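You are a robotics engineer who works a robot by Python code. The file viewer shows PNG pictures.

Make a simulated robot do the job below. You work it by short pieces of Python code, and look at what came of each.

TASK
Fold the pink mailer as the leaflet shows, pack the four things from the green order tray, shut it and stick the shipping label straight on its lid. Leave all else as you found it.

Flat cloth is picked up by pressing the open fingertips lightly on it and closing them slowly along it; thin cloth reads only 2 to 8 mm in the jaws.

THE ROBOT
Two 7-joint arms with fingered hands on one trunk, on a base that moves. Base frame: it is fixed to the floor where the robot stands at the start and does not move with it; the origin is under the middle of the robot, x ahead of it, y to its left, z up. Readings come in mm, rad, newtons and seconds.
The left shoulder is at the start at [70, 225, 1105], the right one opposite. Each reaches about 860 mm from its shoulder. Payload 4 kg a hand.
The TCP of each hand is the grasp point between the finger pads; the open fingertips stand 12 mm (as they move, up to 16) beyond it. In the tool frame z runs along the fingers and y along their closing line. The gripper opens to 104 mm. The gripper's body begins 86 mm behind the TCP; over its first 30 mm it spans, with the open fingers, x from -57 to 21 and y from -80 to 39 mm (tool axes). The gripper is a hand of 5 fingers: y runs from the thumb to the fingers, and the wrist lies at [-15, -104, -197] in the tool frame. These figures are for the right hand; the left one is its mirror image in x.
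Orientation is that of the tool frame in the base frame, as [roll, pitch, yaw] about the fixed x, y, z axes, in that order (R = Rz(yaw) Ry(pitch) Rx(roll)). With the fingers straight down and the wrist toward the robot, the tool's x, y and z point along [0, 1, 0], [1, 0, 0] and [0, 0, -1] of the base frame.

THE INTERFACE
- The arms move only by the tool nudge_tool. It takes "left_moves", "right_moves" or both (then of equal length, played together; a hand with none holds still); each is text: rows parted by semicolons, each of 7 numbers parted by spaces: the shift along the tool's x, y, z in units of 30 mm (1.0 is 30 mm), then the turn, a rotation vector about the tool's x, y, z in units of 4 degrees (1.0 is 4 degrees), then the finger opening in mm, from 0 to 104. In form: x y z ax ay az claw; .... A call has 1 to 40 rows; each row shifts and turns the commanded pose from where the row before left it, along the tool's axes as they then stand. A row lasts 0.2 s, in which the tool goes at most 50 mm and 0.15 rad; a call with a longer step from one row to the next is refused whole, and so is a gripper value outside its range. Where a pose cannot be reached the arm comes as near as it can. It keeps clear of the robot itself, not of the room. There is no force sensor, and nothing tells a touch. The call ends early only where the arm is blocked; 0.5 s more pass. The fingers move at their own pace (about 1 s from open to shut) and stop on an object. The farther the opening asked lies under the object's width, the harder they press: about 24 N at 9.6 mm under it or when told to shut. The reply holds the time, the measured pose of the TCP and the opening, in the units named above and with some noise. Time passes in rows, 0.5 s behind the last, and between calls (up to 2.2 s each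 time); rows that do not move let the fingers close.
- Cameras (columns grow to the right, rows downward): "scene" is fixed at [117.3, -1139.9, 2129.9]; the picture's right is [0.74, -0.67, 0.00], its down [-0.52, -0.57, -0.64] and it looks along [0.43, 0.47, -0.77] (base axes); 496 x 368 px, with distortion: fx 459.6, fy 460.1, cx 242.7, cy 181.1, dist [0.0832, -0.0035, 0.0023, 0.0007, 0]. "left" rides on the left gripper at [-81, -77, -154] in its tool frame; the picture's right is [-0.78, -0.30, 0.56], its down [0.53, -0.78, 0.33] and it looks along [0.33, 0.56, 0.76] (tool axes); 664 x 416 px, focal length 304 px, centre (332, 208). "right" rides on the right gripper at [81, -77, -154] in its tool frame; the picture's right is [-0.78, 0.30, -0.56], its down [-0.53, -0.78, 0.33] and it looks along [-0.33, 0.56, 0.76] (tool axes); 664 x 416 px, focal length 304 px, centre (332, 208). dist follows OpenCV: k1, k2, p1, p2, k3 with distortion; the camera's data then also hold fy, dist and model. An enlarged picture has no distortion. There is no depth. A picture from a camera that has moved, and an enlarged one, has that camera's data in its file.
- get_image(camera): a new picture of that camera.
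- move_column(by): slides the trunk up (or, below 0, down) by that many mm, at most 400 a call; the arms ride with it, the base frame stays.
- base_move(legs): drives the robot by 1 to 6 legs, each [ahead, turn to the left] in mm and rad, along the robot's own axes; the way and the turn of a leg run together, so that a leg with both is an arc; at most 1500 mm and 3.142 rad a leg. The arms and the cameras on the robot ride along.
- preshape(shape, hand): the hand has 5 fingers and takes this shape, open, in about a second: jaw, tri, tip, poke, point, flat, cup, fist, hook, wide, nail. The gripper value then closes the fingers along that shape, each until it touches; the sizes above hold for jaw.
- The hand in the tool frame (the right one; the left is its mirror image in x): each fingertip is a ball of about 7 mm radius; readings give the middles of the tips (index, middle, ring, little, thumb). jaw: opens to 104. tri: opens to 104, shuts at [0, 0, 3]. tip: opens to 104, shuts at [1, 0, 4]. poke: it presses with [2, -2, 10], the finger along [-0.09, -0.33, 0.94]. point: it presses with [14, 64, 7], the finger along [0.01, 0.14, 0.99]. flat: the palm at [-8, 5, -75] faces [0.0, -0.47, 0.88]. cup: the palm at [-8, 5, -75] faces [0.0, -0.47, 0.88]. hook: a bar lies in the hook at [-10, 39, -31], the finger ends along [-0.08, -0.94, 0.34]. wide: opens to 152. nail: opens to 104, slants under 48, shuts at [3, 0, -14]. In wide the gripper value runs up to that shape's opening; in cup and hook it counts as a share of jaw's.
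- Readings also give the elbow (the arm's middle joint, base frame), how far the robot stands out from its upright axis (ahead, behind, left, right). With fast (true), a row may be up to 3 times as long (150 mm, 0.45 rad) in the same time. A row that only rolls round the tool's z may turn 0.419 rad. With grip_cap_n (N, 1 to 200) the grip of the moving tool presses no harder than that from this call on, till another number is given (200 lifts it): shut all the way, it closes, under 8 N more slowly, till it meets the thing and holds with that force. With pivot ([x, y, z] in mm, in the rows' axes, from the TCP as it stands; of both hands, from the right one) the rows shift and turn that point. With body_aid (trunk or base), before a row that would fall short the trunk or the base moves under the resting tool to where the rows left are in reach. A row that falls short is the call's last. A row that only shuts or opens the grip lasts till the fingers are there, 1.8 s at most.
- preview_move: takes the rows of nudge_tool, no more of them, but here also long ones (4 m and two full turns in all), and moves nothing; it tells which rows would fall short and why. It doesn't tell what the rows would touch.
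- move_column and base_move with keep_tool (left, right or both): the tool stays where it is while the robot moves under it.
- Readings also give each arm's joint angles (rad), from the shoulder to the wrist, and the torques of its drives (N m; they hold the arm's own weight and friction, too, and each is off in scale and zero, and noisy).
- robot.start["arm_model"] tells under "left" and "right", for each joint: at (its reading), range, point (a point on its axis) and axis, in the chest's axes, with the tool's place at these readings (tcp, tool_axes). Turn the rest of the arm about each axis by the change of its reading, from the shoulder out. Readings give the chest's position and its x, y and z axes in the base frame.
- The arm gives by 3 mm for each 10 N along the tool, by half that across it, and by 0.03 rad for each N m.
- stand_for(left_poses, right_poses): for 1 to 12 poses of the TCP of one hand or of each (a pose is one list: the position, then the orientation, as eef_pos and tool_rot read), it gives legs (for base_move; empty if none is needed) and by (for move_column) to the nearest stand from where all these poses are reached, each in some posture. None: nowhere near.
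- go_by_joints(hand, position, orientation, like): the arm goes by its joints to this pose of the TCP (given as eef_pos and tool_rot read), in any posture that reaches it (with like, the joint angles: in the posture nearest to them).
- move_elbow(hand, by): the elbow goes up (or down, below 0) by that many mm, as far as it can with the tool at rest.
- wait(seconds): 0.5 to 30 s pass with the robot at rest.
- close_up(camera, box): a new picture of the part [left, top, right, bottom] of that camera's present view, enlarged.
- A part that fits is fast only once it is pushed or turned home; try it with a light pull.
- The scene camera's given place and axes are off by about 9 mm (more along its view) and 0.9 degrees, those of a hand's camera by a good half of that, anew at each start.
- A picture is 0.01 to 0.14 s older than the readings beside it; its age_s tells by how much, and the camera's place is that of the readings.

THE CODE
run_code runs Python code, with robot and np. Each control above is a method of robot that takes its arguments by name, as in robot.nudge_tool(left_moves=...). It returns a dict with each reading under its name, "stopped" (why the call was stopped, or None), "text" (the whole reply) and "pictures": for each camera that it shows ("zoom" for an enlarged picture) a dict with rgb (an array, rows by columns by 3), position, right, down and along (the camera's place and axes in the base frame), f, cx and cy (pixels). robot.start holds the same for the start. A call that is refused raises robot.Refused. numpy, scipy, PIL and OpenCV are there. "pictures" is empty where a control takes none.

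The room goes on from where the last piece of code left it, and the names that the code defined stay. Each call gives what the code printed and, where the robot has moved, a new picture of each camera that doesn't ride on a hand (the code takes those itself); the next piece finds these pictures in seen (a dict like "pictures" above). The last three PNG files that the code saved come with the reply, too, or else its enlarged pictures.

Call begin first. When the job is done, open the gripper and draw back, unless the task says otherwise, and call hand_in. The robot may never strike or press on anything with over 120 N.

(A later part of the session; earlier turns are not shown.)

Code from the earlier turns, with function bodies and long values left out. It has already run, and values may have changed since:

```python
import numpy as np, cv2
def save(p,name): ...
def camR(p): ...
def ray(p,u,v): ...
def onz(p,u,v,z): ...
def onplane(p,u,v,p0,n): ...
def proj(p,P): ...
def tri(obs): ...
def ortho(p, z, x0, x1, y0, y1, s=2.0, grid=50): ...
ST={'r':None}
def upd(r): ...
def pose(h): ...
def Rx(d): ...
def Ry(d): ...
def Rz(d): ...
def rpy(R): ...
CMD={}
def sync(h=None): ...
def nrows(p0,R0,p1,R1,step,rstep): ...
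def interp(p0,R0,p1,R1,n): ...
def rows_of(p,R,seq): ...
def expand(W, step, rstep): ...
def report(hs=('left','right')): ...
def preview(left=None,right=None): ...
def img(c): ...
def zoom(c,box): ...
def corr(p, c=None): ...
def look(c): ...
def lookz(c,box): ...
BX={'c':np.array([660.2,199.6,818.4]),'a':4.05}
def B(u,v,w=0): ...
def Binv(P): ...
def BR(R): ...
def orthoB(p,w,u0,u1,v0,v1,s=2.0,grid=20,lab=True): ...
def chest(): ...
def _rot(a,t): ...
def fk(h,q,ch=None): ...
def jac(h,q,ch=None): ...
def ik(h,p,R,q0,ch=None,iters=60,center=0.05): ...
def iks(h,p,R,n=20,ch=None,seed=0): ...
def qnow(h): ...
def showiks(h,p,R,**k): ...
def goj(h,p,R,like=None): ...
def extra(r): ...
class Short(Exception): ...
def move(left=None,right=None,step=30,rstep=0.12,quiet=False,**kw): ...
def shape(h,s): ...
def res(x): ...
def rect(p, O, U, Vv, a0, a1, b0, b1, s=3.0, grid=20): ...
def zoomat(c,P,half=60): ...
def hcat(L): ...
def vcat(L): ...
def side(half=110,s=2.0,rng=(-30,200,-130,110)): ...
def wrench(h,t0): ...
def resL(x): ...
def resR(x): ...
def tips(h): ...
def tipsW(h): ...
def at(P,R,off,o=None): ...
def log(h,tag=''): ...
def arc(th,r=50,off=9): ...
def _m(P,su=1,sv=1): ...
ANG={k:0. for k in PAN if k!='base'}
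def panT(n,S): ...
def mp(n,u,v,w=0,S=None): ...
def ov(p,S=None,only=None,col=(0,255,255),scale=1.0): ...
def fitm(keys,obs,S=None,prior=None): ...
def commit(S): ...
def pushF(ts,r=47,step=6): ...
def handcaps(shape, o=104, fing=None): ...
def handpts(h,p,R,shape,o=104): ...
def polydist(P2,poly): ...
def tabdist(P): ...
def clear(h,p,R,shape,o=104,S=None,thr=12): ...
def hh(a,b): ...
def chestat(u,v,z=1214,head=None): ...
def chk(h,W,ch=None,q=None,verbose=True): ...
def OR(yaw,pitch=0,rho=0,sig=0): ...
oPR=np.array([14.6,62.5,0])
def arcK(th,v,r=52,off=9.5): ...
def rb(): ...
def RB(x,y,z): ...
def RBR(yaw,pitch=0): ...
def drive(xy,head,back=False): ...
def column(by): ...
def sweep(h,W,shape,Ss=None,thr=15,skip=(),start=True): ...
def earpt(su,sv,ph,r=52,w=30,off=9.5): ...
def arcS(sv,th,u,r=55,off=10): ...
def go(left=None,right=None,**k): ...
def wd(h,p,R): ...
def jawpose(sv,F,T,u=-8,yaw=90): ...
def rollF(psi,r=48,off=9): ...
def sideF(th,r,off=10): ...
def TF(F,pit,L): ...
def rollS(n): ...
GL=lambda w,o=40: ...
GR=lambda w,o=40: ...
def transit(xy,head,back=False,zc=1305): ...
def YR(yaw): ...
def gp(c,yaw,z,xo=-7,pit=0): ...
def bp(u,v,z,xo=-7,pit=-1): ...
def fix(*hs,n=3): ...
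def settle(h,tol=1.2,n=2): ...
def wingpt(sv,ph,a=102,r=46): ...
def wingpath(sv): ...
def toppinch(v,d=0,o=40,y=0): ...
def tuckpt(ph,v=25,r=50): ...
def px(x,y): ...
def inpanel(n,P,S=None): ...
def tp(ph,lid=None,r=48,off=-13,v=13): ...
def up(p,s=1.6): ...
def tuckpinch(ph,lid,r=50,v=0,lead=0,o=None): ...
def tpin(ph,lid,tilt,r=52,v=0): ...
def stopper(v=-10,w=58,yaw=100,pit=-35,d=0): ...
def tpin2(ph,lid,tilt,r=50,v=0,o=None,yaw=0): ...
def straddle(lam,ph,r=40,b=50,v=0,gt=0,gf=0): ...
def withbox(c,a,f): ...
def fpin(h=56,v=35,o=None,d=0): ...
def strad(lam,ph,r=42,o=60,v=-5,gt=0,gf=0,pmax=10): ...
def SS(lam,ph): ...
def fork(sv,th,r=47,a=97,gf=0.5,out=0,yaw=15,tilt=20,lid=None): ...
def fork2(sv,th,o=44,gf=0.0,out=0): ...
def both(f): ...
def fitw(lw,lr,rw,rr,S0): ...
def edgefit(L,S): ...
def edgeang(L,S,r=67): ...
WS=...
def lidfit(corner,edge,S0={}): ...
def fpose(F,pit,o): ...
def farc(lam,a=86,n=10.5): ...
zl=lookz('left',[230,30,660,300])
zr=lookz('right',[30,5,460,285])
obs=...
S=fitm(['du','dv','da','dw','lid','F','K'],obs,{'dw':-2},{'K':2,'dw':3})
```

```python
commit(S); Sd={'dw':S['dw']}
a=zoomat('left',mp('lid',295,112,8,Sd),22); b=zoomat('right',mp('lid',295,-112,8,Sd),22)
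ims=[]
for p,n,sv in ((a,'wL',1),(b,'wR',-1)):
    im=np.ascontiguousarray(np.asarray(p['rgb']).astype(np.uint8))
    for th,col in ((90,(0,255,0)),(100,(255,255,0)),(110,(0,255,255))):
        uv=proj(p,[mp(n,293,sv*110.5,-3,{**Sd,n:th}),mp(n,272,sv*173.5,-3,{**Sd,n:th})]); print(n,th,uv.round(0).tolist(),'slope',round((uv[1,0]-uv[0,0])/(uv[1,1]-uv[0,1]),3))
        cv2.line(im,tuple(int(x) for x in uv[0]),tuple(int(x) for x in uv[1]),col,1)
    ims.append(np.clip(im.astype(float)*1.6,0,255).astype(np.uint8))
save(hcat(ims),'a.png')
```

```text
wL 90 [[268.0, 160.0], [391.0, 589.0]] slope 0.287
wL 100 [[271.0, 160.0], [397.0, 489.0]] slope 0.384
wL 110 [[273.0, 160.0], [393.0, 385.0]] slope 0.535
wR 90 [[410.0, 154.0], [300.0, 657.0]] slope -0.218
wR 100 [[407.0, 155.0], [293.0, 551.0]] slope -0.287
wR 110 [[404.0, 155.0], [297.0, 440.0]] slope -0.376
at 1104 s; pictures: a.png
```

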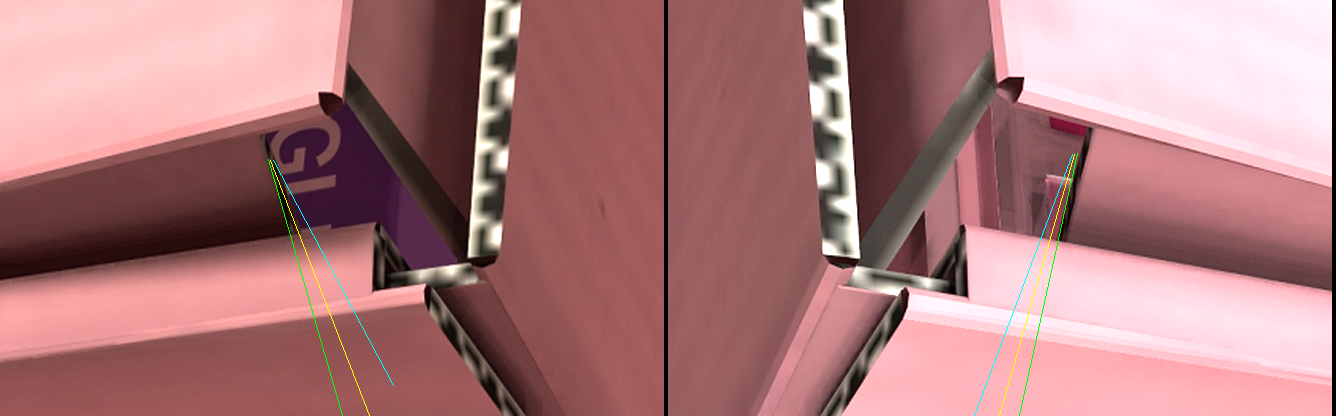

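```python
def campose(h,C,R,o=None): return (np.array(C)-R@np.array([-81 if h=='left' else 81,-77,-154.]),R,o)
wl=campose('left',B(-45,114+34,280),OR(-35,0),44); wr=campose('right',B(-45,-114-34,280),OR(45,0),0)
print(clear('left',wl[0],wl[1],'jaw',44),'|',clear('right',wr[0],wr[1],'point',0),Binv(wl[0]),Binv(wr[0]),wd('left',*wl[:2]),wd('right',*wr[:2]))
go(left=[wl],right=[wr],step=25)
def bright(p,g=2.2): return (255*(np.asarray(p['rgb'])/255.)**(1/g)).astype(np.uint8)
a=zoomat('left',B(-30,114,70),55); b=zoomat('right',B(-30,-114,70),55)
print(Binv(a['position']),Binv(b['position']))
save(cv2.resize(bright(a,1.8),None,fx=1.6,fy=1.6),'a.png'); save(cv2.resize(bright(b,1.8),None,fx=1.6,fy=1.6),'b.png')
```

```text
|  [ 64.5 170.2 126. ] [  66.7 -150.8  126. ] 491.51136861772096 412.3074601251894
left at [714.9 338.6 948.1] err [1.  1.3 0.4] roterr [ 0.   0.  -0.1] open 44.0
right at [677.8  17.5 949.4] err [-0.2 -0.8  1.7] roterr [0.3 0.  0. ] open 96.2
[-44.2 145.6 280.2] [ -47.4 -149.5  276.6]
at 1106 s; pictures: scene, a.png, b.png
```

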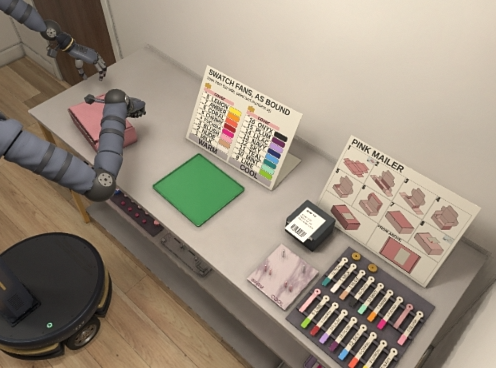

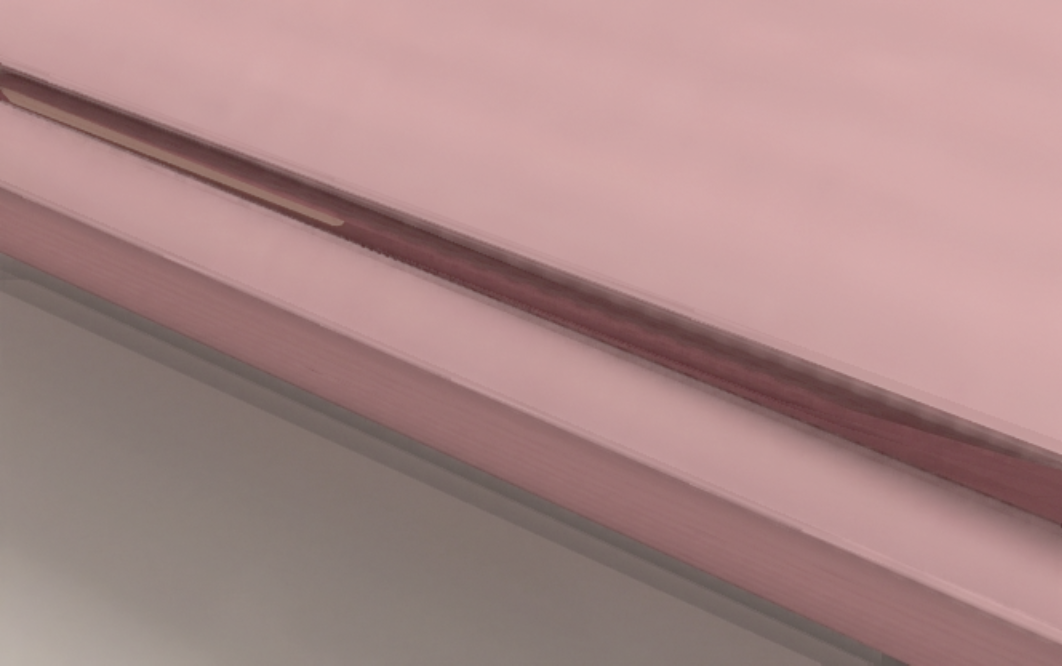

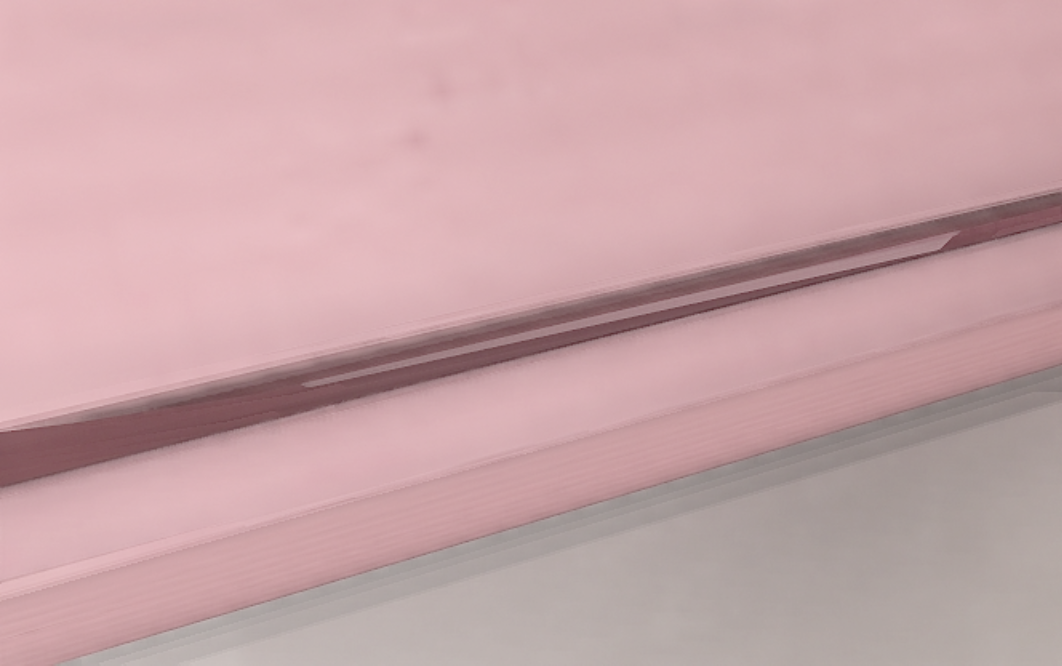

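```python
def orthoUV(p,w,u0,u1,v0,v1,su,sv):
    U=np.arange(u0,u1,1/su); V=np.arange(v1,v0,-1/sv)
    P=BX['c']+np.stack([np.repeat(U[None],len(V),0),np.repeat(V[:,None],len(U),1),np.full((len(V),len(U)),float(w))],-1)@Rz(BX['a']).T
    uv=proj(p,P).astype(np.float32); im=cv2.remap(bright(p,1.8),uv[...,0],uv[...,1],cv2.INTER_CUBIC)
    for v in range(int(v0)+1,int(v1)):
        if v%2==0: r=int((v1-v)*sv); cv2.line(im,(0,r),(10,r),(0,0,255),1); cv2.putText(im,str(v),(12,r+4),0,0.4,(0,0,255),1)
    for u in range(int(u0),int(u1)):
        if u%20==0: c=int((u-u0)*su); cv2.line(im,(c,0),(c,10),(0,0,255),1); cv2.putText(im,str(u),(c-8,22),0,0.4,(0,0,255),1)
    return im
a=zoomat('left',B(-8,114,70),75); b=zoomat('right',B(-8,-114,70),75)
save(vcat([orthoUV(a,-2,-80,80,90,112,7,18),orthoUV(b,-2,-80,80,-112,-90,7,18)]),'a.png')
```

```text
at 1106 s; pictures: a.png
```

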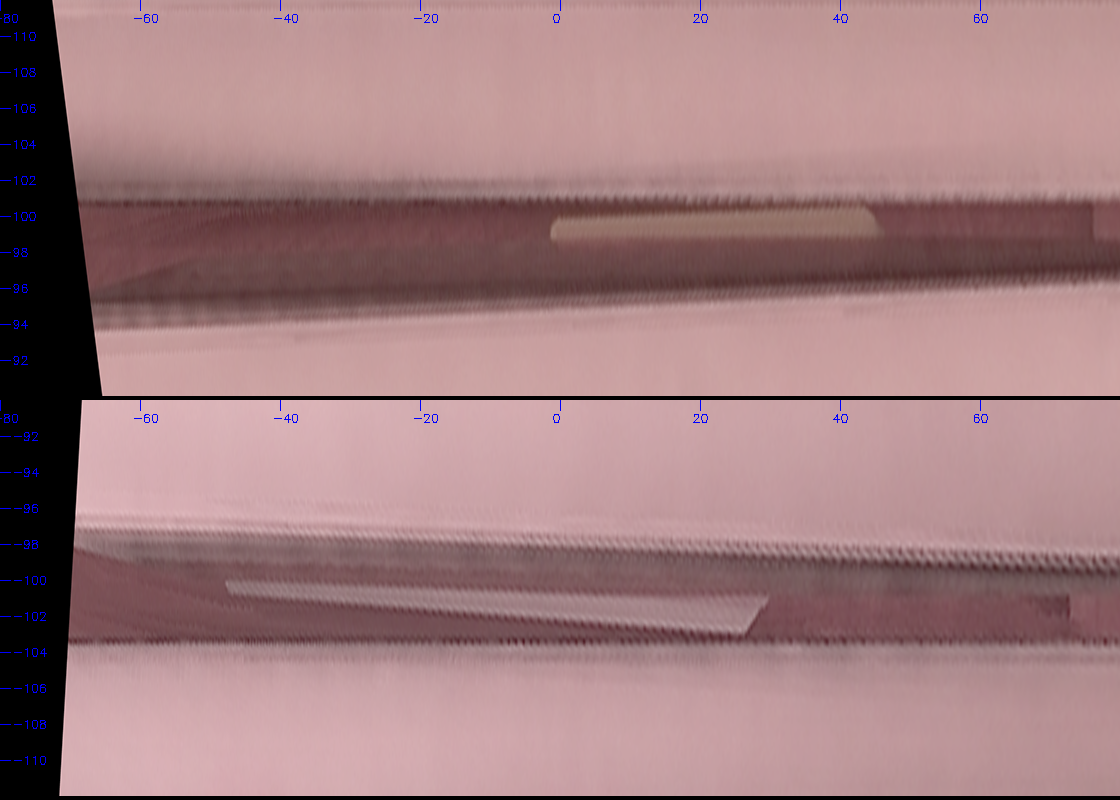

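```python
ANG.update(wL=99,wR=98,tuck=92); print(BX,ANG)
go(left=[(B(-60,170,230),OR(-40,-20),82)],right=[(B(20,-215,230),OR(62,-20),0)],step=30)
column(-50)
def thumbp(lam,ph,r,press,pit,o=82,v=-1):
    T=mp('tuck',299+r,v,-10.5+press,SS(lam,ph)); R=OR(0,pit); return (T-R@np.array([0,-(o/2+7.5),2.]),R,o)
WS=[at(B(70,-205,160),OR(72,-25),oPR),at(B(108,-160,95),OR(90,-33),oPR),at(B(104,-90,66),OR(96,-35),oPR),stopper(-6,63,97,-35,12),stopper(-6,63,97,-35,-1)]
WO=[thumbp(86.2,92,-25,-35,-32),thumbp(86.2,92,7,-14,-32),thumbp(86.2,92,7,-3,-32)]
sweep('right',WS,'point'); sweep('left',WO,'jaw'); print([Binv(w[0]+w[1]@np.array([0,-48.5,2])) for w in WO])
print(preview(right=WS)); print(preview(left=WO+[thumbp(74,100,7,6,-22)]))
```

```text
{'c': array([629.7, 176. , 821.7]), 'a': -6.799999999999999} {'F': 87.0, 'K': 91.7, 'lid': 84.5, 'tuck': 92, 'eFL': 91.0, 'eKL': 90.0, 'wL': 99, 'oL': 90.0, 'sL': 90.0, 'iL': 90.0, 'eFR': 94.0, 'eKR': 90.0, 'wR': 98, 'oR': 89.0, 'sR': 90.0, 'iR': 90.0}
PREVIEW: left hand would fall short: row 1 (row 1: joint 3, 7 at its end (1 is at the shoulder); short by 92.0 mm and 0.192 rad; another posture of the arm reaches the last pose; with body_aid the robot looks for a place from which the rows are in reach)
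Traceback (most recent call last):
  File "code214", line 2, in <module>
    go(left=[(B(-60,170,230),OR(-40,-20),82)],right=[(B(20,-215,230),OR(62,-20),0)],step=30)
    ~~^^^^^^^^^^^^^^^^^^^^^^^^^^^^^^^^^^^^^^^^^^^^^^^^^^^^^^^^^^^^^^^^^^^^^^^^^^^^^^^^^^^^^^
  File "code82", line 4, in go
    if 'every row is in reach' not in t: print('PREVIEW:',t.split('\n')[0]); raise Short()
                                                                             ^^^^^^^^^^^^^
Short
at 1106 s; pictures: scene
```

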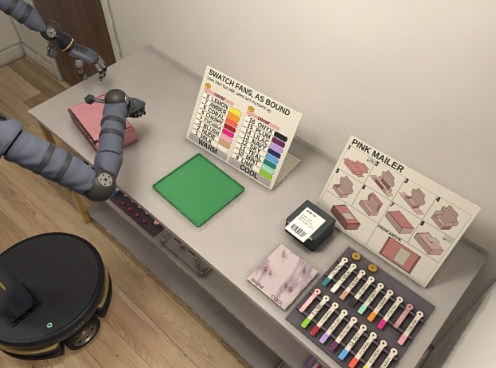

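```python
print(qnow('left').round(2).tolist(),qnow('right').round(2).tolist())
def thumbp(lam,ph,r,press,pit,o=82,v=-1):
    T=mp('tuck',299+r,v,-10.5+press,SS(lam,ph)); R=OR(0,pit); return (T-R@np.array([0,-(o/2+7.5),2.]),R,o)
WO=[thumbp(86.2,92,-25,-35,-32),thumbp(86.2,92,7,-14,-32),thumbp(86.2,92,7,-3,-32)]
print([round(wd('left',w[0],w[1])) for w in WO+[(B(-60,170,230),OR(-40,-20))]])
for W in ([(B(20,170,200),OR(-35,-15),82)],[(B(20,170,200),OR(-35,-15),82),(B(-20,60,170),OR(-10,-28),82)]+WO): print(preview(left=W).split('\n')[0])
showiks('left',WO[2][0],WO[2][1])
```

```text
[1.83, 0.47, -2.57, 1.52, -0.72, 0.12, 2.64] [0.54, 0.73, -0.72, 1.87, 0.79, -1.13, 0.19]
[331, 366, 373, 340]
left hand would fall short: row 1 (row 1: joint 3, 7 at its end (1 is at the shoulder); short by 22.0 mm and 0.07 rad; another posture of the arm reaches the last pose; with body_aid the robot looks for a place from which the rows are in reach)
left hand would fall short: row 1 (row 1: joint 3, 7 at its end (1 is at the shoulder); short by 22.0 mm and 0.07 rad; another posture of the arm reaches the last pose; with body_aid the robot looks for a place from which the rows are in reach)
   [-0.13, 0.17, -0.74, 2.03, -0.7, -0.82, 0.78] margin 0.49 elbow [154. 408. 981.]
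   [0.28, 0.44, -1.2, 2.03, -0.68, -1.14, 1.24] margin 0.49 elbow [ 265.  500. 1014.]
   [0.13, 0.37, -1.04, 2.03, 2.44, 1.04, -2.04] margin 0.42 elbow [227. 478. 998.]
   [-0.43, -0.34, -0.35, 2.03, 2.83, 0.49, 3.0] margin 0.00 elbow [  84.  243. 1019.]
at 1106 s; pictures: scene
```

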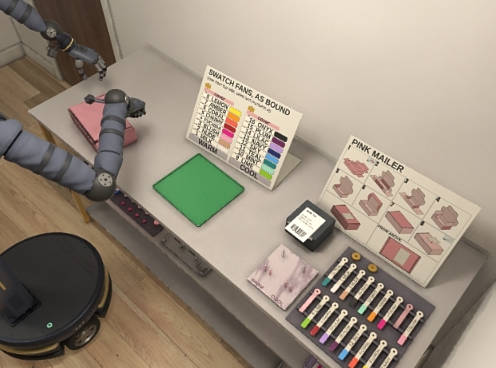

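```python
column(110)
goj('left',B(-20,230,300),OR(-35,-25),like=[0.7,0.8,-1.0,1.9,0.9,-1.1,0.3])
go(right=[(B(20,-215,300),OR(62,-20),0)],step=30)
column(1255-ST['r']['chest position'][2])
print(Binv(pose('left')[0]),Binv(pose('right')[0]))
WS=[at(B(70,-205,160),OR(72,-25),oPR),at(B(108,-160,95),OR(90,-33),oPR),at(B(104,-90,66),OR(96,-35),oPR),stopper(-6,63,97,-35,12),stopper(-6,63,97,-35,-1)]
WO=[(B(-20,60,170),OR(-10,-28),82)]+WO
sweep('right',WS,'point'); sweep('left',WO,'jaw'); print([Binv(w[0]+w[1]@np.array([0,-48.5,2])) for w in WO])
print(preview(right=WS)); print(preview(left=WO+[thumbp(74,100,7,6,-22)]))
```

```text
chest [135.8, 138.4, 1415.1]
left at [ 637.1  407.2 1122.9] err [0.1 0.5 1.2] roterr [ 0.2  0.1 -0.1] open 44.0
[0.49, 1.16, -0.77, 1.91, 1.6, -0.44, -0.52] [234.0, 672.5, 1295.8]
right at [ 624.3  -40.8 1122.9] err [ 0.2 -0.9  1.2] roterr [-0.1  0.   0. ] open 96.2
chest [135.4, 137.2, 1256.3]
[-21.6 230.4 140.1] [  19.4 -215.9  141.2]
0 
1 
2 
3 
4 K/f0_2:3 K/f0_1:3 lid/f0_1:3 K/th2:4 lid/f0_2:4 K/th1:5 lid/th2:5 K/th0:8 lid/th1:10
0 
1 
2 F/th2:11 tuck/th2:14
3 F/th2:2 tuck/th2:4 lid/th2:6 tuck/th1:11 lid/th1:11 F/th1:14
[array([-61.2,  67.3, 145.5]), array([-117.8,   -1. ,  108.5]), array([-97.8,  -1. ,  75.8]), array([-86.8,  -1. ,  75.5])]
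every row is in reach
right fingertips at the last pose, as now bent (base frame): [[716.0, 159.0, 884.0], [740.0, 70.0, 891.0], [755.0, 64.0, 895.0], [767.0, 62.0, 898.0], [713.0, 118.0, 889.0]]
every row is in reach
left fingertips at the last pose, as now bent (base frame): [[630.0, 168.0, 956.0], [632.0, 185.0, 956.0], [633.0, 201.0, 960.0], [633.0, 218.0, 972.0], [576.0, 181.0, 935.0]]
at 1116 s; pictures: scene
```

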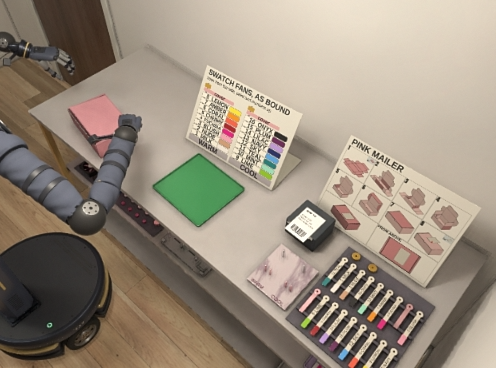

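```python
move(right=WS[:4],step=22); settle('right'); move(right=WS[4:],step=5); settle('right')
WO[2]=thumbp(86.2,92,6,-14,-32); WO[3]=thumbp(86.2,92,6,-3,-32)
move(left=WO[:3],step=20); settle('left'); move(left=WO[3:],step=4); log('left')
print(inpanel('base',tipsW('left')[4]),inpanel('base',tipsW('right')[0]))
save(up(lookz('left',[280,230,480,370])),'a.png'); save(lookz('scene',[60,85,130,145]),'c.png')
```

```text
right at [743.8 106.8 847.6] err [ 1.3 -0.3 -1.3] roterr [ 0.2 -0.3 -0.2] open 96.2
settled right [ 1.  -1.2  0.1]
right at [730.6 107.4 850.8] err [ 1.  -1.2  1.9] roterr [ 0.2 -0.3 -0.2] open 96.2
settled right [ 0.2  0.6 -0.6]
left at [574.4 180.1 925.8] err [ 2.2 -1.7 -0.1] roterr [-0.4 -0.2 -0.1] open 81.9
settled left [ 0.9 -0.   0.4]
left at [582.3 181.2 926.4] err [-0.9  0.7  0.8] roterr [-0.4 -0.1 -0. ] open 81.9
 left err [-0.9  0.7  0.8] rot [-0.4 -0.1 -0. ] tq [5.61, -2.38, 1.15, 8.4, -0.8, 1.03, 0.1] open 81.9
[-86.4  -1.   76.5] [86.3 -7.2 63.8]
at 1134 s; pictures: scene, a.png, c.png
```

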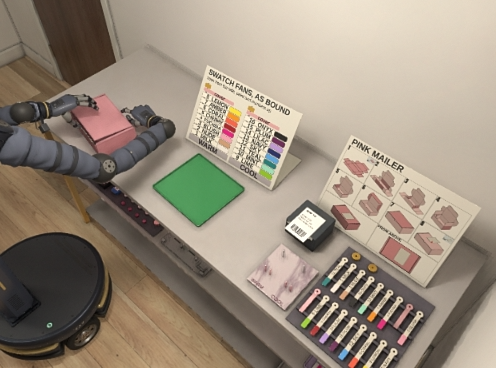

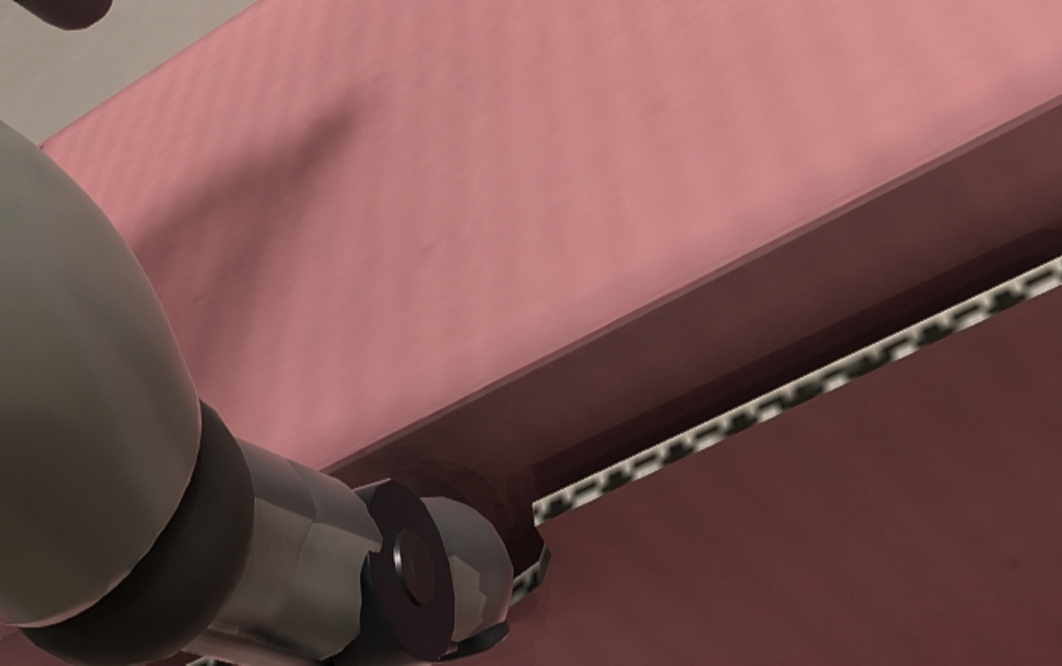

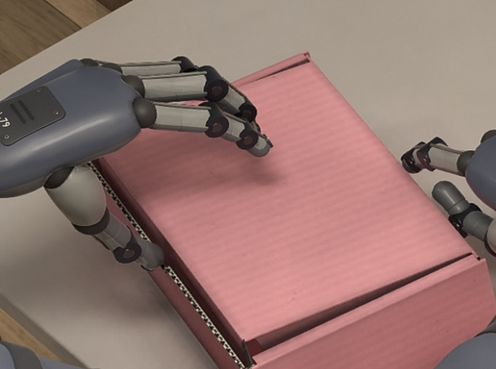

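```python
for pz in (2,5,8):
    move(left=[thumbp(86.2,92,6,pz,-32)],step=2,quiet=True); upd(robot.wait(seconds=0.5)); log('left',str(pz)); log('right')
move(left=[thumbp(l,92,6,8,-32+(86.2-l)*0.6) for l in (84,81.5)],step=2); log('left'); log('right')
save(up(look('left')),'a.png'); save(up(look('right')),'b.png'); save(lookz('scene',[60,85,130,145]),'c.png')
```

```text
2 left err [0.4 0.3 2.1] rot [-0.4 -0.1 -0. ] tq [5.69, -2.37, 1.66, 9.17, -0.76, 1.11, 0.08] open 82.3
 right err [-0.8 -0.7  0.6] rot [ 0.2 -0.2 -0.1] tq [12.35, 3.28, 3.33, 4.8, 0.93, -0.11, -0.05] open 96.2
5 left err [0.4 0.4 1.7] rot [-0.4 -0.1 -0.1] tq [5.17, -2.4, 0.99, 9.05, -0.7, 1.06, 0.17] open 80.5
 right err [-0.7 -0.7  0.6] rot [ 0.2 -0.2 -0.1] tq [12.16, 3.27, 3.18, 4.78, 0.91, -0.19, -0.04] open 96.2
8 left err [-0.8  0.4  1.8] rot [-0.3  0.1  0.2] tq [5.59, -1.68, 2.11, 8.46, -0.94, 1.23, 0.19] open 81.7
 right err [-0.4 -1.   0.6] rot [ 0.2 -0.2 -0.3] tq [12.14, 2.0, 2.87, 4.83, 0.92, -0.61, -0.05] open 0.0
left at [595.8 179.  937.1] err [-0.4  0.   1.5] roterr [-0.5 -0.   0.1] open 81.3
 left err [-0.4  0.   1.5] rot [-0.5 -0.   0.1] tq [7.1, -4.1, 1.6, 8.43, -0.76, 1.31, 0.15] open 81.3
 right err [-0.3 -0.8  0.7] rot [ 0.2 -0.2 -0.4] tq [11.71, 1.88, 2.71, 4.81, 0.92, -0.73, -0.07] open 95.8
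at 1140 s; pictures: scene, a.png, b.png, c.png
```

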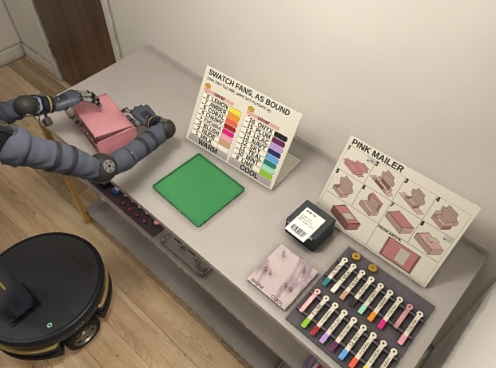

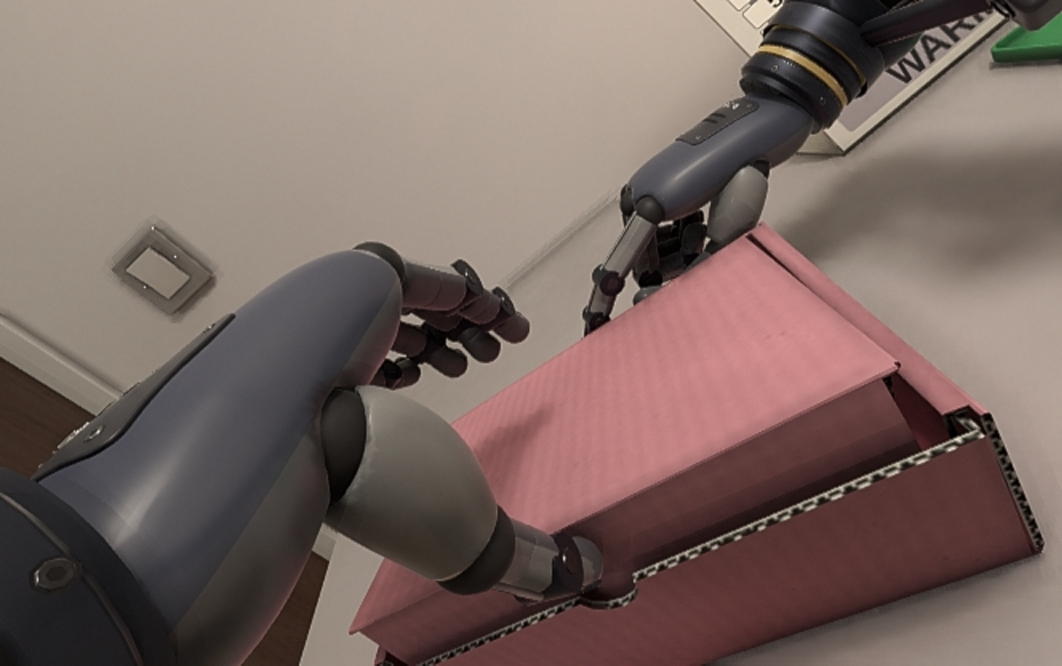

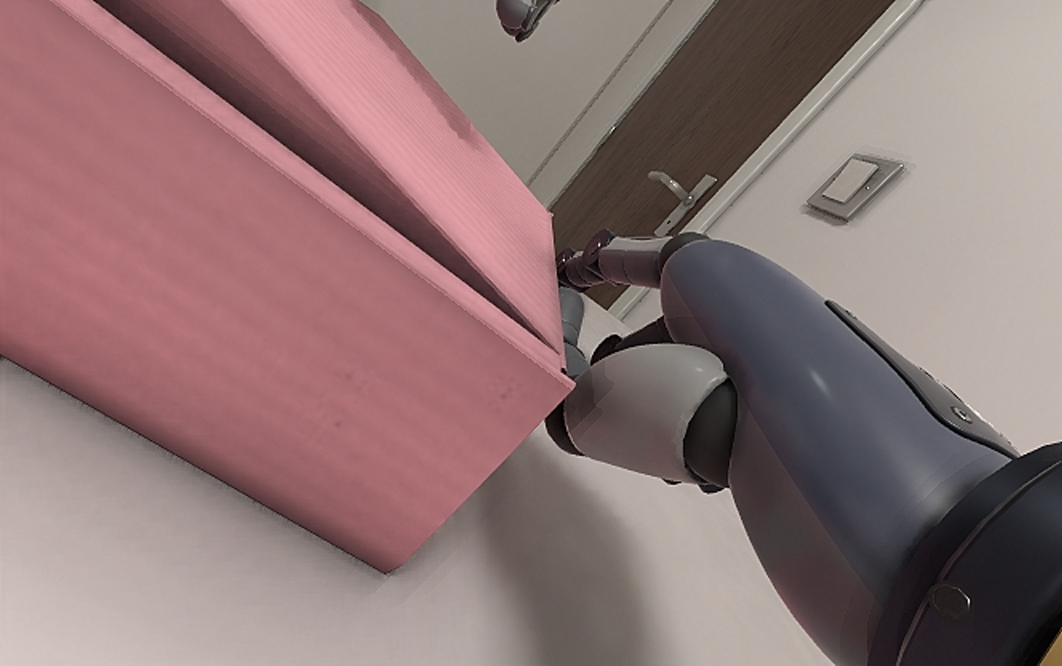

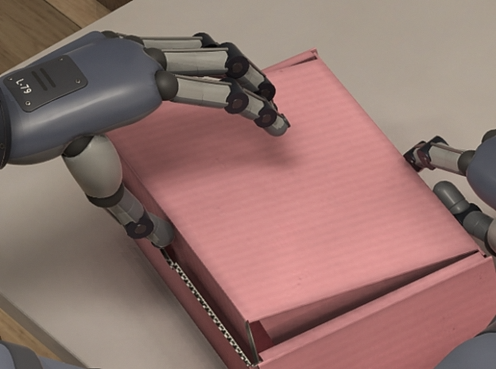

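```python
move(left=[thumbp(l,94,6,8,-32+(86.2-l)*0.6) for l in (78,74)],step=2.5); log('left')
move(left=[thumbp(74,96,6,-6,-25)],step=3)
pl=look('left'); save(ov(pl,{**SS(74,97),'du':3,'dw':-1},scale=1.6),'a.png')
print(Binv(thumbp(74,97,33,-6,-25)[0]+thumbp(74,97,33,-6,-25)[1]@np.array([0,-48.5,2])))
```

```text
left at [600.4 179.8 954.3] err [-1.2  1.5  2.7] roterr [-0.3  0.3  0.1] open 83.1
 left err [-1.2  1.5  2.7] rot [-0.3  0.3  0.1] tq [7.66, -3.15, 2.96, 7.82, -0.84, 1.29, 0.07] open 83.1
left at [586.1 181.2 954.2] err [-1.9  1.3  0.1] roterr [-0.1 -0.1 -0.1] open 81.7
[-89.1  -1.   83.2]
at 1143 s; pictures: scene, a.png
```

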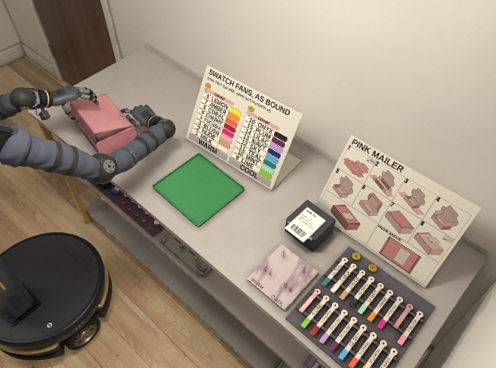

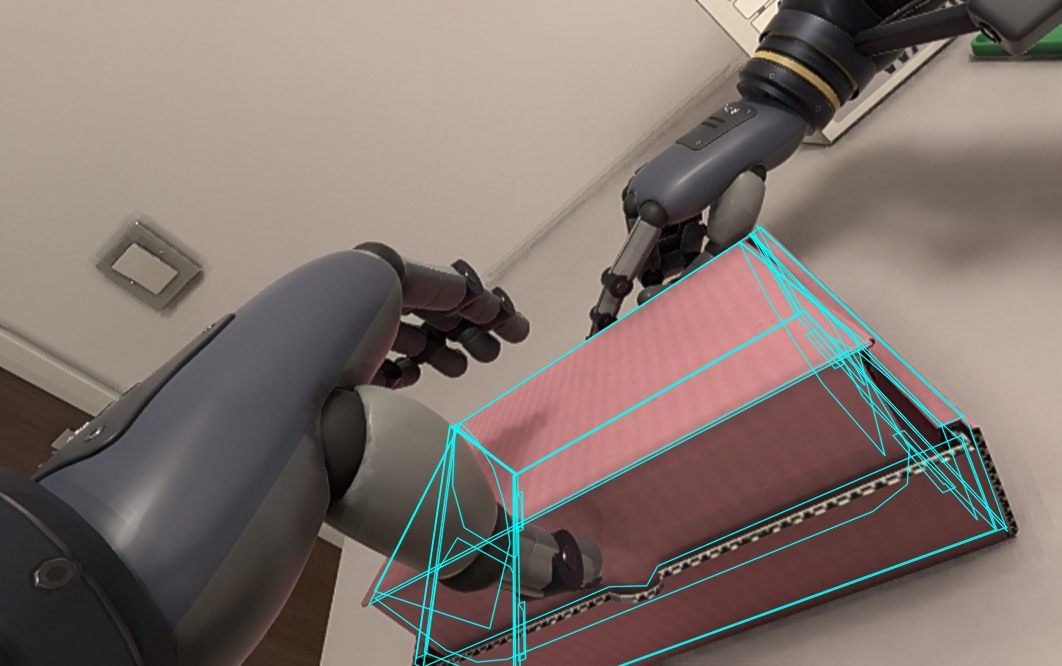

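```python
move(left=[thumbp(74,97,33,-6,-25),thumbp(74,97,33,2,-25),thumbp(73,102,33,8,-24)],step=3); log('left'); log('right')
move(left=[thumbp(l,103,33,8,-24+(73-l)*0.6) for l in (68,63,58,55)],step=3); log('left')
save(lookz('scene',[55,70,135,145]),'c.png')
move(left=[thumbp(55,ph,33,pz,-13) for ph,pz in ((98,5),(90,3),(80,1),(70,-2),(66,-14))],step=3); log('left')
save(up(look('left')),'a.png'); save(lookz('scene',[55,70,135,145]),'b.png')
```

```text
left at [601.3 178.9 927.2] err [0.3 0.5 0.9] roterr [-0.2 -0.1 -0.1] open 81.2
 left err [0.3 0.5 0.9] rot [-0.2 -0.1 -0.1] tq [7.58, -2.33, 2.71, 8.45, -0.98, 1.41, 0.17] open 81.2
 right err [-0.3 -0.9  0.7] rot [ 0.2 -0.2 -0.3] tq [12.06, 2.0, 2.78, 4.72, 0.91, -0.58, -0.03] open 95.9
left at [614.6 176.  963.4] err [-0.6 -0.7  0.9] roterr [-0.4  0.2 -0.1] open 83.6
 left err [-0.6 -0.7  0.9] rot [-0.4  0.2 -0.1] tq [11.18, -3.49, 3.88, 7.16, -1.01, 1.25, 0.17] open 83.6
left at [587.3 180.3 996.2] err [-1.6  0.5  0.6] roterr [-0.5 -0.2 -0.1] open 83.1
 left err [-1.6  0.5  0.6] rot [-0.5 -0.2 -0.1] tq [8.88, -2.65, 2.88, 7.04, -0.52, 0.84, 0.19] open 83.1
at 1154 s; pictures: scene, c.png, a.png, b.png
```

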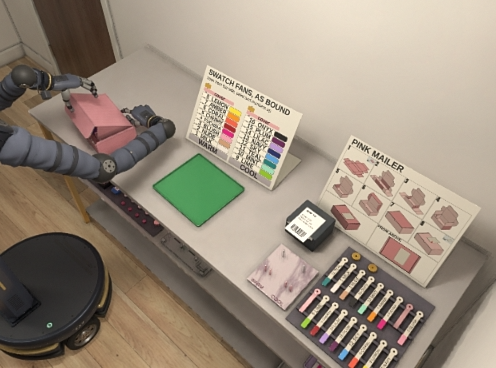

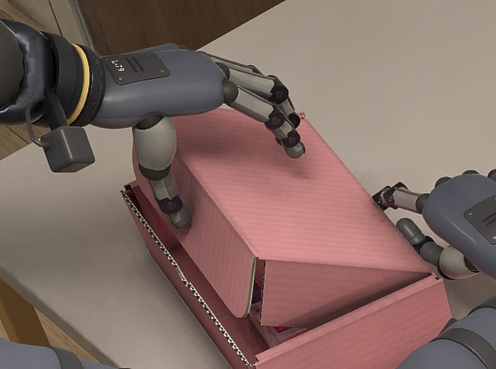

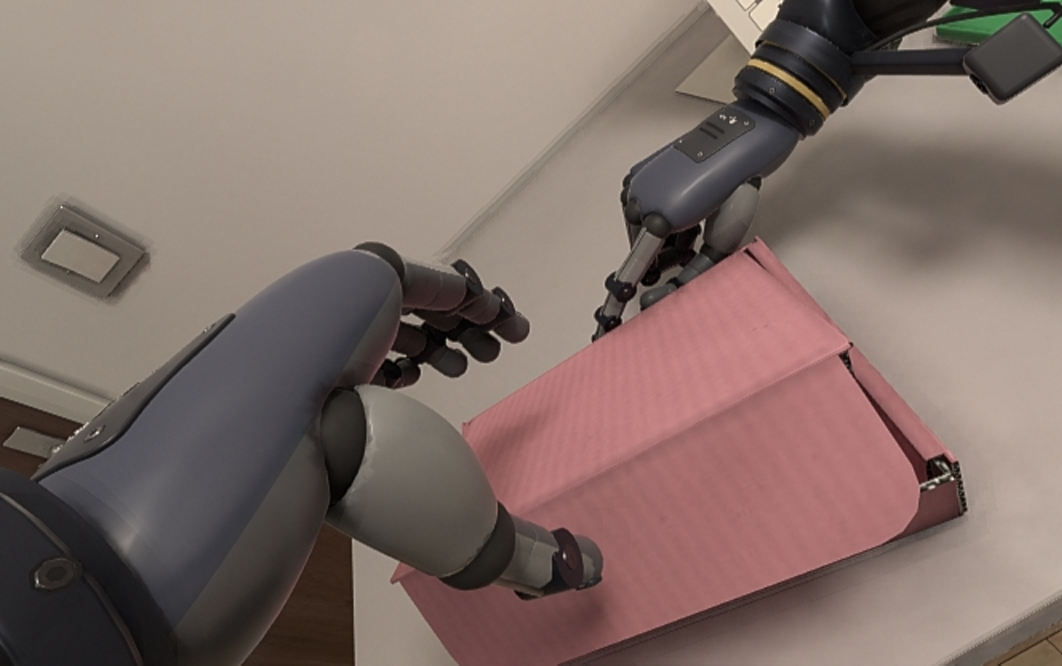

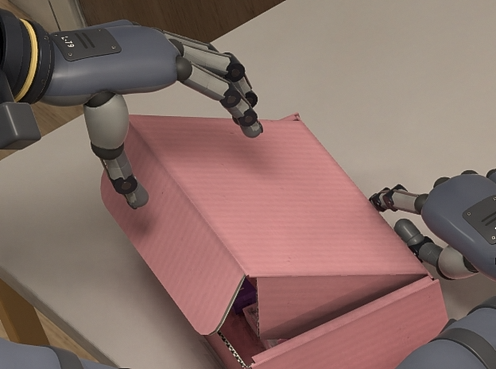

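```python
move(left=[(CMD['left'][0]+np.array([-15,10,50]),None,None)],step=15)
go(right=[stopper(-6,63,97,-35,14),at(B(104,-90,70),OR(96,-35),oPR),at(B(104,-165,120),OR(88,-33),oPR)],step=20)
go(left=[(B(-30,190,190),OR(-62,-25),44)],right=[(B(-10,-195,150),OR(60,-28),0)],step=25)
zl=lookz('left',[230,30,660,300]); zr=lookz('right',[30,5,460,285])
save(up(zl),'a.png'); save(up(zr),'b.png')
```

```text
left at [ 574.3  190.7 1046.3] err [0.4 0.9 0.7] roterr [-0.5 -0.2  0.1] open 83.1
right at [718.2 -53.8 907.7] err [-1.6  0.4  0. ] roterr [ 0.  -0.1 -0.1] open 0.0
left at [ 622.2  368.9 1010.9] err [-0.2  0.7 -0.8] roterr [-0.2 -0.1 -0.1] open 45.1
right at [595.3 -15.3 971.5] err [-1.3  1.2 -0.2] roterr [-0.1  0.1  0.2] open 0.0
at 1161 s; pictures: scene, a.png, b.png
```

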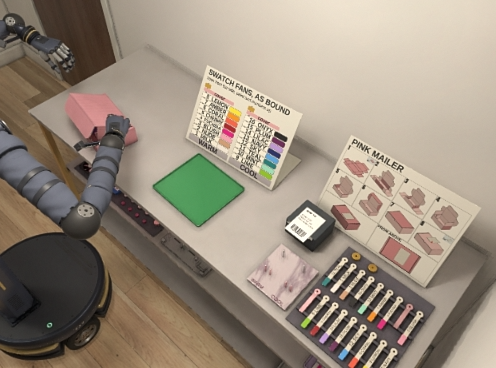

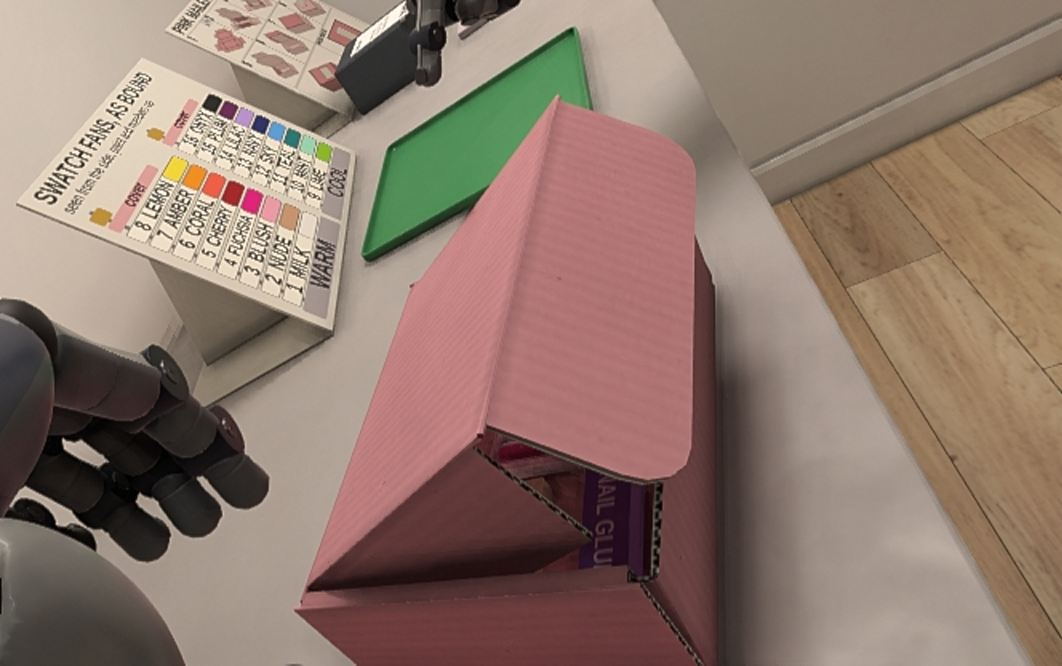

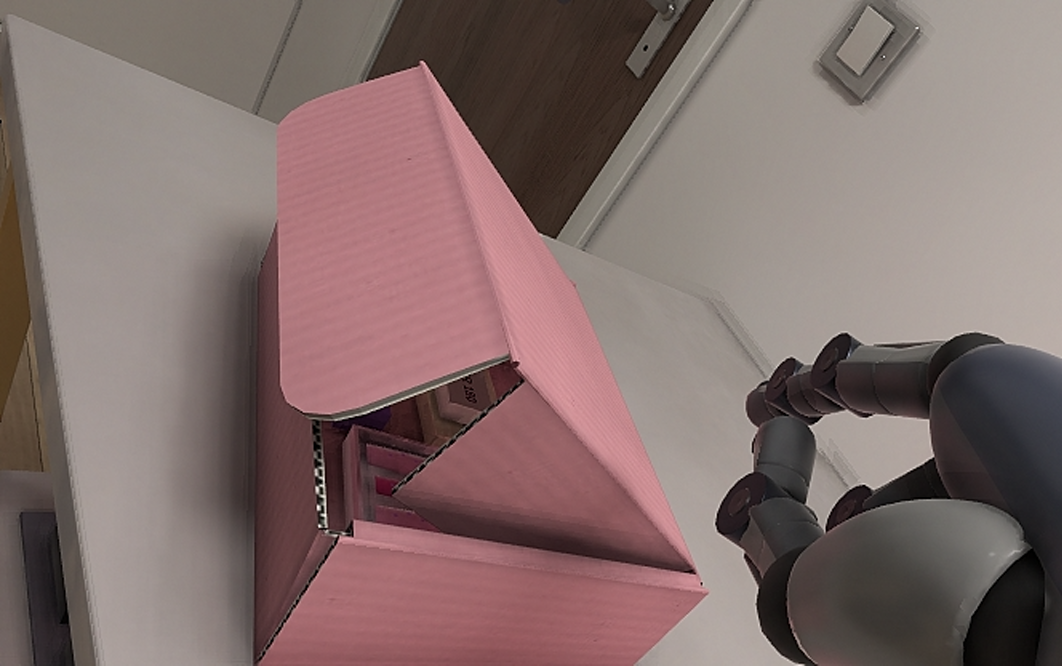

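```python
obs=[(zl,'lid',(300,110,-3),px(480,436)),(zl,'lid',(300,-110,-3),px(558,96)),(zl,'F',(-149.5,118,-1.5),px(654,578)),(zl,'oL',(78,196,-3),px(295,610)),(zl,'wL',(272,173.5,-1.5),px(591,538)),(zl,'oR',(78,-196,-3),px(411,284)),
(zr,'lid',(300,110,-3),px(422,61)),(zr,'lid',(300,-110,-3),px(517,363)),(zr,'F',(-149.5,-118,-1.5),px(323,530)),(zr,'oR',(78,-196,-3),px(708,593)),(zr,'wR',(272,-173.5,-1.5),px(393,490)),(zr,'oL',(78,196,-3),px(575,284))]
S=fitm(['du','dv','da','dw','lid','F','K','wL','wR'],obs,{'dw':-2,'lid':60},{'K':2,'dw':3})
S['tuck']=edgeang([(zl,px(694,200)),(zl,px(692,430)),(zr,px(278,150)),(zr,px(281,370))],{**S,'tuck':70})
save(ov(zl,S,scale=1.6),'a.png'); save(ov(zr,S,scale=1.6),'b.png')
commit(S); print(BX,ANG)
for n,uv in (('tuck',(366,0)),('wL',(272,173.5)),('wL',(293,109.5)),('wL',(215,173.5))): print(n,Binv(mp(n,*uv,0)))
```

```text
{'du': 2.0, 'dv': 0.8, 'da': -0.4, 'dw': -4.7, 'lid': 60.7, 'F': 87.7, 'K': 90.9, 'wL': 99.1, 'wR': 100.6} res mm [-0.1  1.  -0.6  1.3  0.2  1.   0.4  0.6  2.5 -0.1  0.4 -2.   1.7  0.3  0.8  0.1  0.1  0.7  1.9  1.2 -1.9 -0.1  1.2 -2.7]
tuck [79.5] [-0.3  0.3  0.  -0. ]
{'c': array([631.7, 176.5, 821.7]), 'a': -7.199999999999999} {'F': 87.7, 'K': 90.9, 'lid': 60.7, 'tuck': np.float64(79.5296860146409), 'eFL': 91.0, 'eKL': 90.0, 'wL': 99.1, 'oL': 90.0, 'sL': 90.0, 'iL': 90.0, 'eFR': 94.0, 'eKR': 90.0, 'wR': 100.6, 'oR': 89.0, 'sR': 90.0, 'iR': 90.0}
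tuck [-96.7   0.   90.5]
wL [-61.5  98.6  74.8]
wL [-49.9 108.8 140.4]
wL [-11.3  98.6  47.7]
at 1161 s; pictures: a.png, b.png
```

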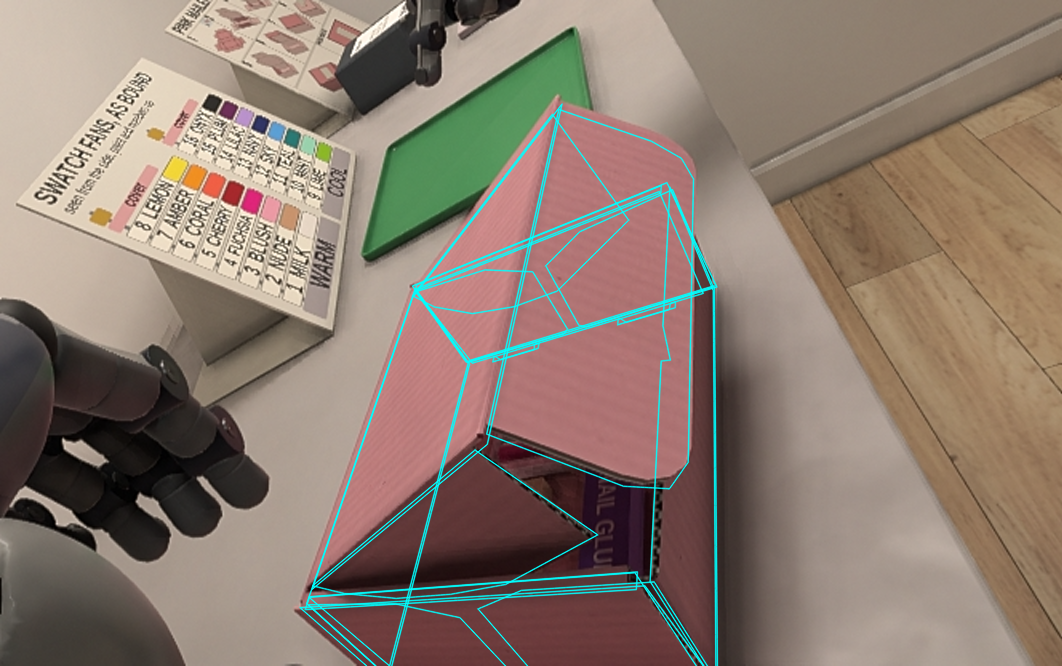

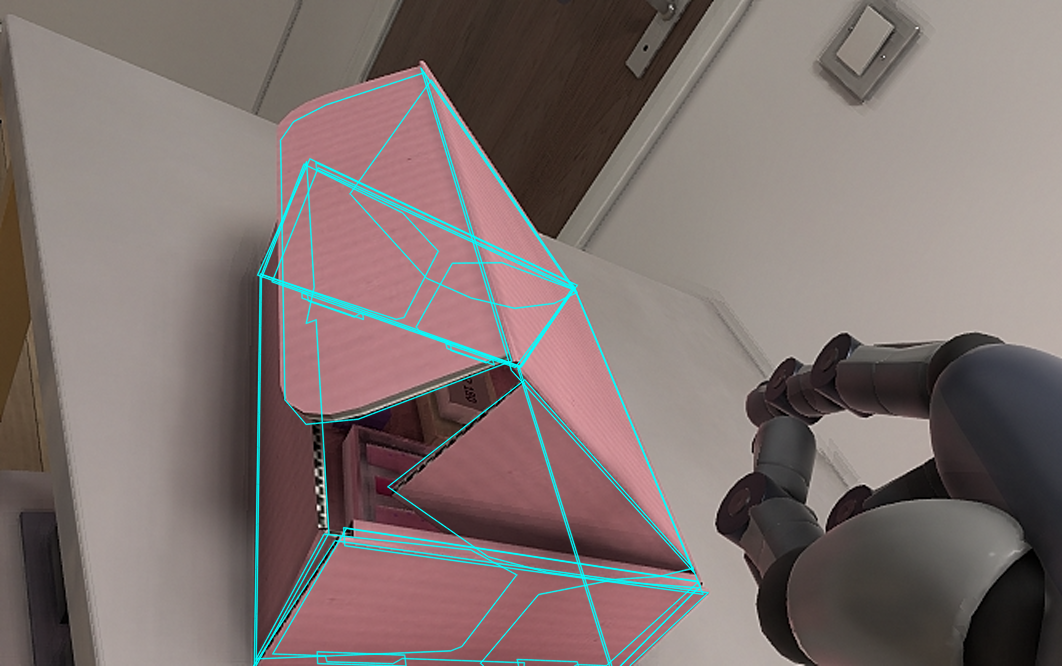

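```python
go(left=[(B(-80,150,200),OR(-40,-40),90)],step=30)
shape('left','tri')
RH=OR(85,-40); topH=B(-38,-119.5,75+7.5)
WR=[at(topH+np.array([0,-50,50]),RH,oPR),at(topH+np.array([0,0,14]),RH,oPR),at(topH,RH,oPR)]
def thp(T,pit,o,yaw=-8): R=OR(yaw,pit); return (np.array(T)-R@np.array([0,-(o/2+7.5),2.5]),R,o)
def under(lam,ph,r,v=-65,off=8): return mp('tuck',299+r,v,off,SS(lam,ph))
WL=[thp(B(-150,20,110),-60,90,-20),thp(B(-125,-65,76),-72,90),thp(B(-94,-65,76),-72,90),thp(under(56,74,63),-76,90),thp(under(48,72,58),-80,90),thp(under(40,72,52),-84,90)]
Ss=[{},{},{},SS(56,74),SS(48,72),SS(40,72)]
sweep('right',WR,'point'); sweep('left',WL,'jaw',Ss)
print([hh((w[0],w[1],'jaw',90),(WR[-1][0],WR[-1][1],'point',0)) for w in WL],[round(wd('left',w[0],w[1])) for w in WL])
def tpin3(lam,ph,tilt,r=50,v=-65,yaw=-8,o=None):
    P=mp('tuck',299+r,v,-1.5,SS(lam,ph)); R=OR(yaw,-tilt); return (P-R[:,2]*3.5,R,o)
WP=[tpin3(l,75,min(86,l+75)) for l in (40,25,10,-5,-20)]
print(preview(right=WR)); print(preview(left=WL+WP)); print([round(wd('left',w[0],w[1])) for w in WP])
```

```text
left at [ 571.6  336.  1020.9] err [ 0.4  0.6 -0.8] roterr [-0.4  0.   0.2] open 88.6
left tri 104.0 [[-10.1, 58.8, 3.3], [8.7, 58.8, 4.1], [25.5, -6.7, -50.4], [37.6, -9.1, -56.7], [0.1, -60.5, 2.0]]
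0 
1 wR/f0_2:7 wR/f0_1:10 sR/f0_2:15
2 sR/f0_2:1 oR/f0_2:2 iR/f0_2:2 eFR/f0_2:5 wR/f0_2:8 sR/f0_1:11 wR/f0_1:11 oR/f0_1:11 iR/f0_1:13
0 
1 
2 tuck/th2:2 tuck/th1:3 F/th2:6
3 tuck/th2:-8 tuck/th1:-3 F/th2:11
4 tuck/th2:-7 tuck/th1:-5
5 tuck/th1:-8 tuck/th2:-7
['f0_2-f0_1:159', 'th2-f0_2:88', 'th2-f0_2:63', 'th2-f0_2:65', 'th2-f0_1:69', 'th2-f0_1:77'] [302, 403, 415, 402, 396, 398]
every row is in reach
right fingertips at the last pose, as now bent (base frame): [[579.0, 63.0, 905.0], [583.0, -30.0, 903.0], [596.0, -39.0, 906.0], [608.0, -44.0, 909.0], [566.0, 23.0, 905.0]]
every row is in reach
left fingertips at the last pose, as now bent (base frame): [[739.0, 85.0, 1113.0], [745.0, 102.0, 1112.0], [668.0, 139.0, 1089.0], [666.0, 152.0, 1091.0], [675.0, 111.0, 1016.0]]
[437, 425, 425, 397, 402]
at 1163 s; pictures: scene
```

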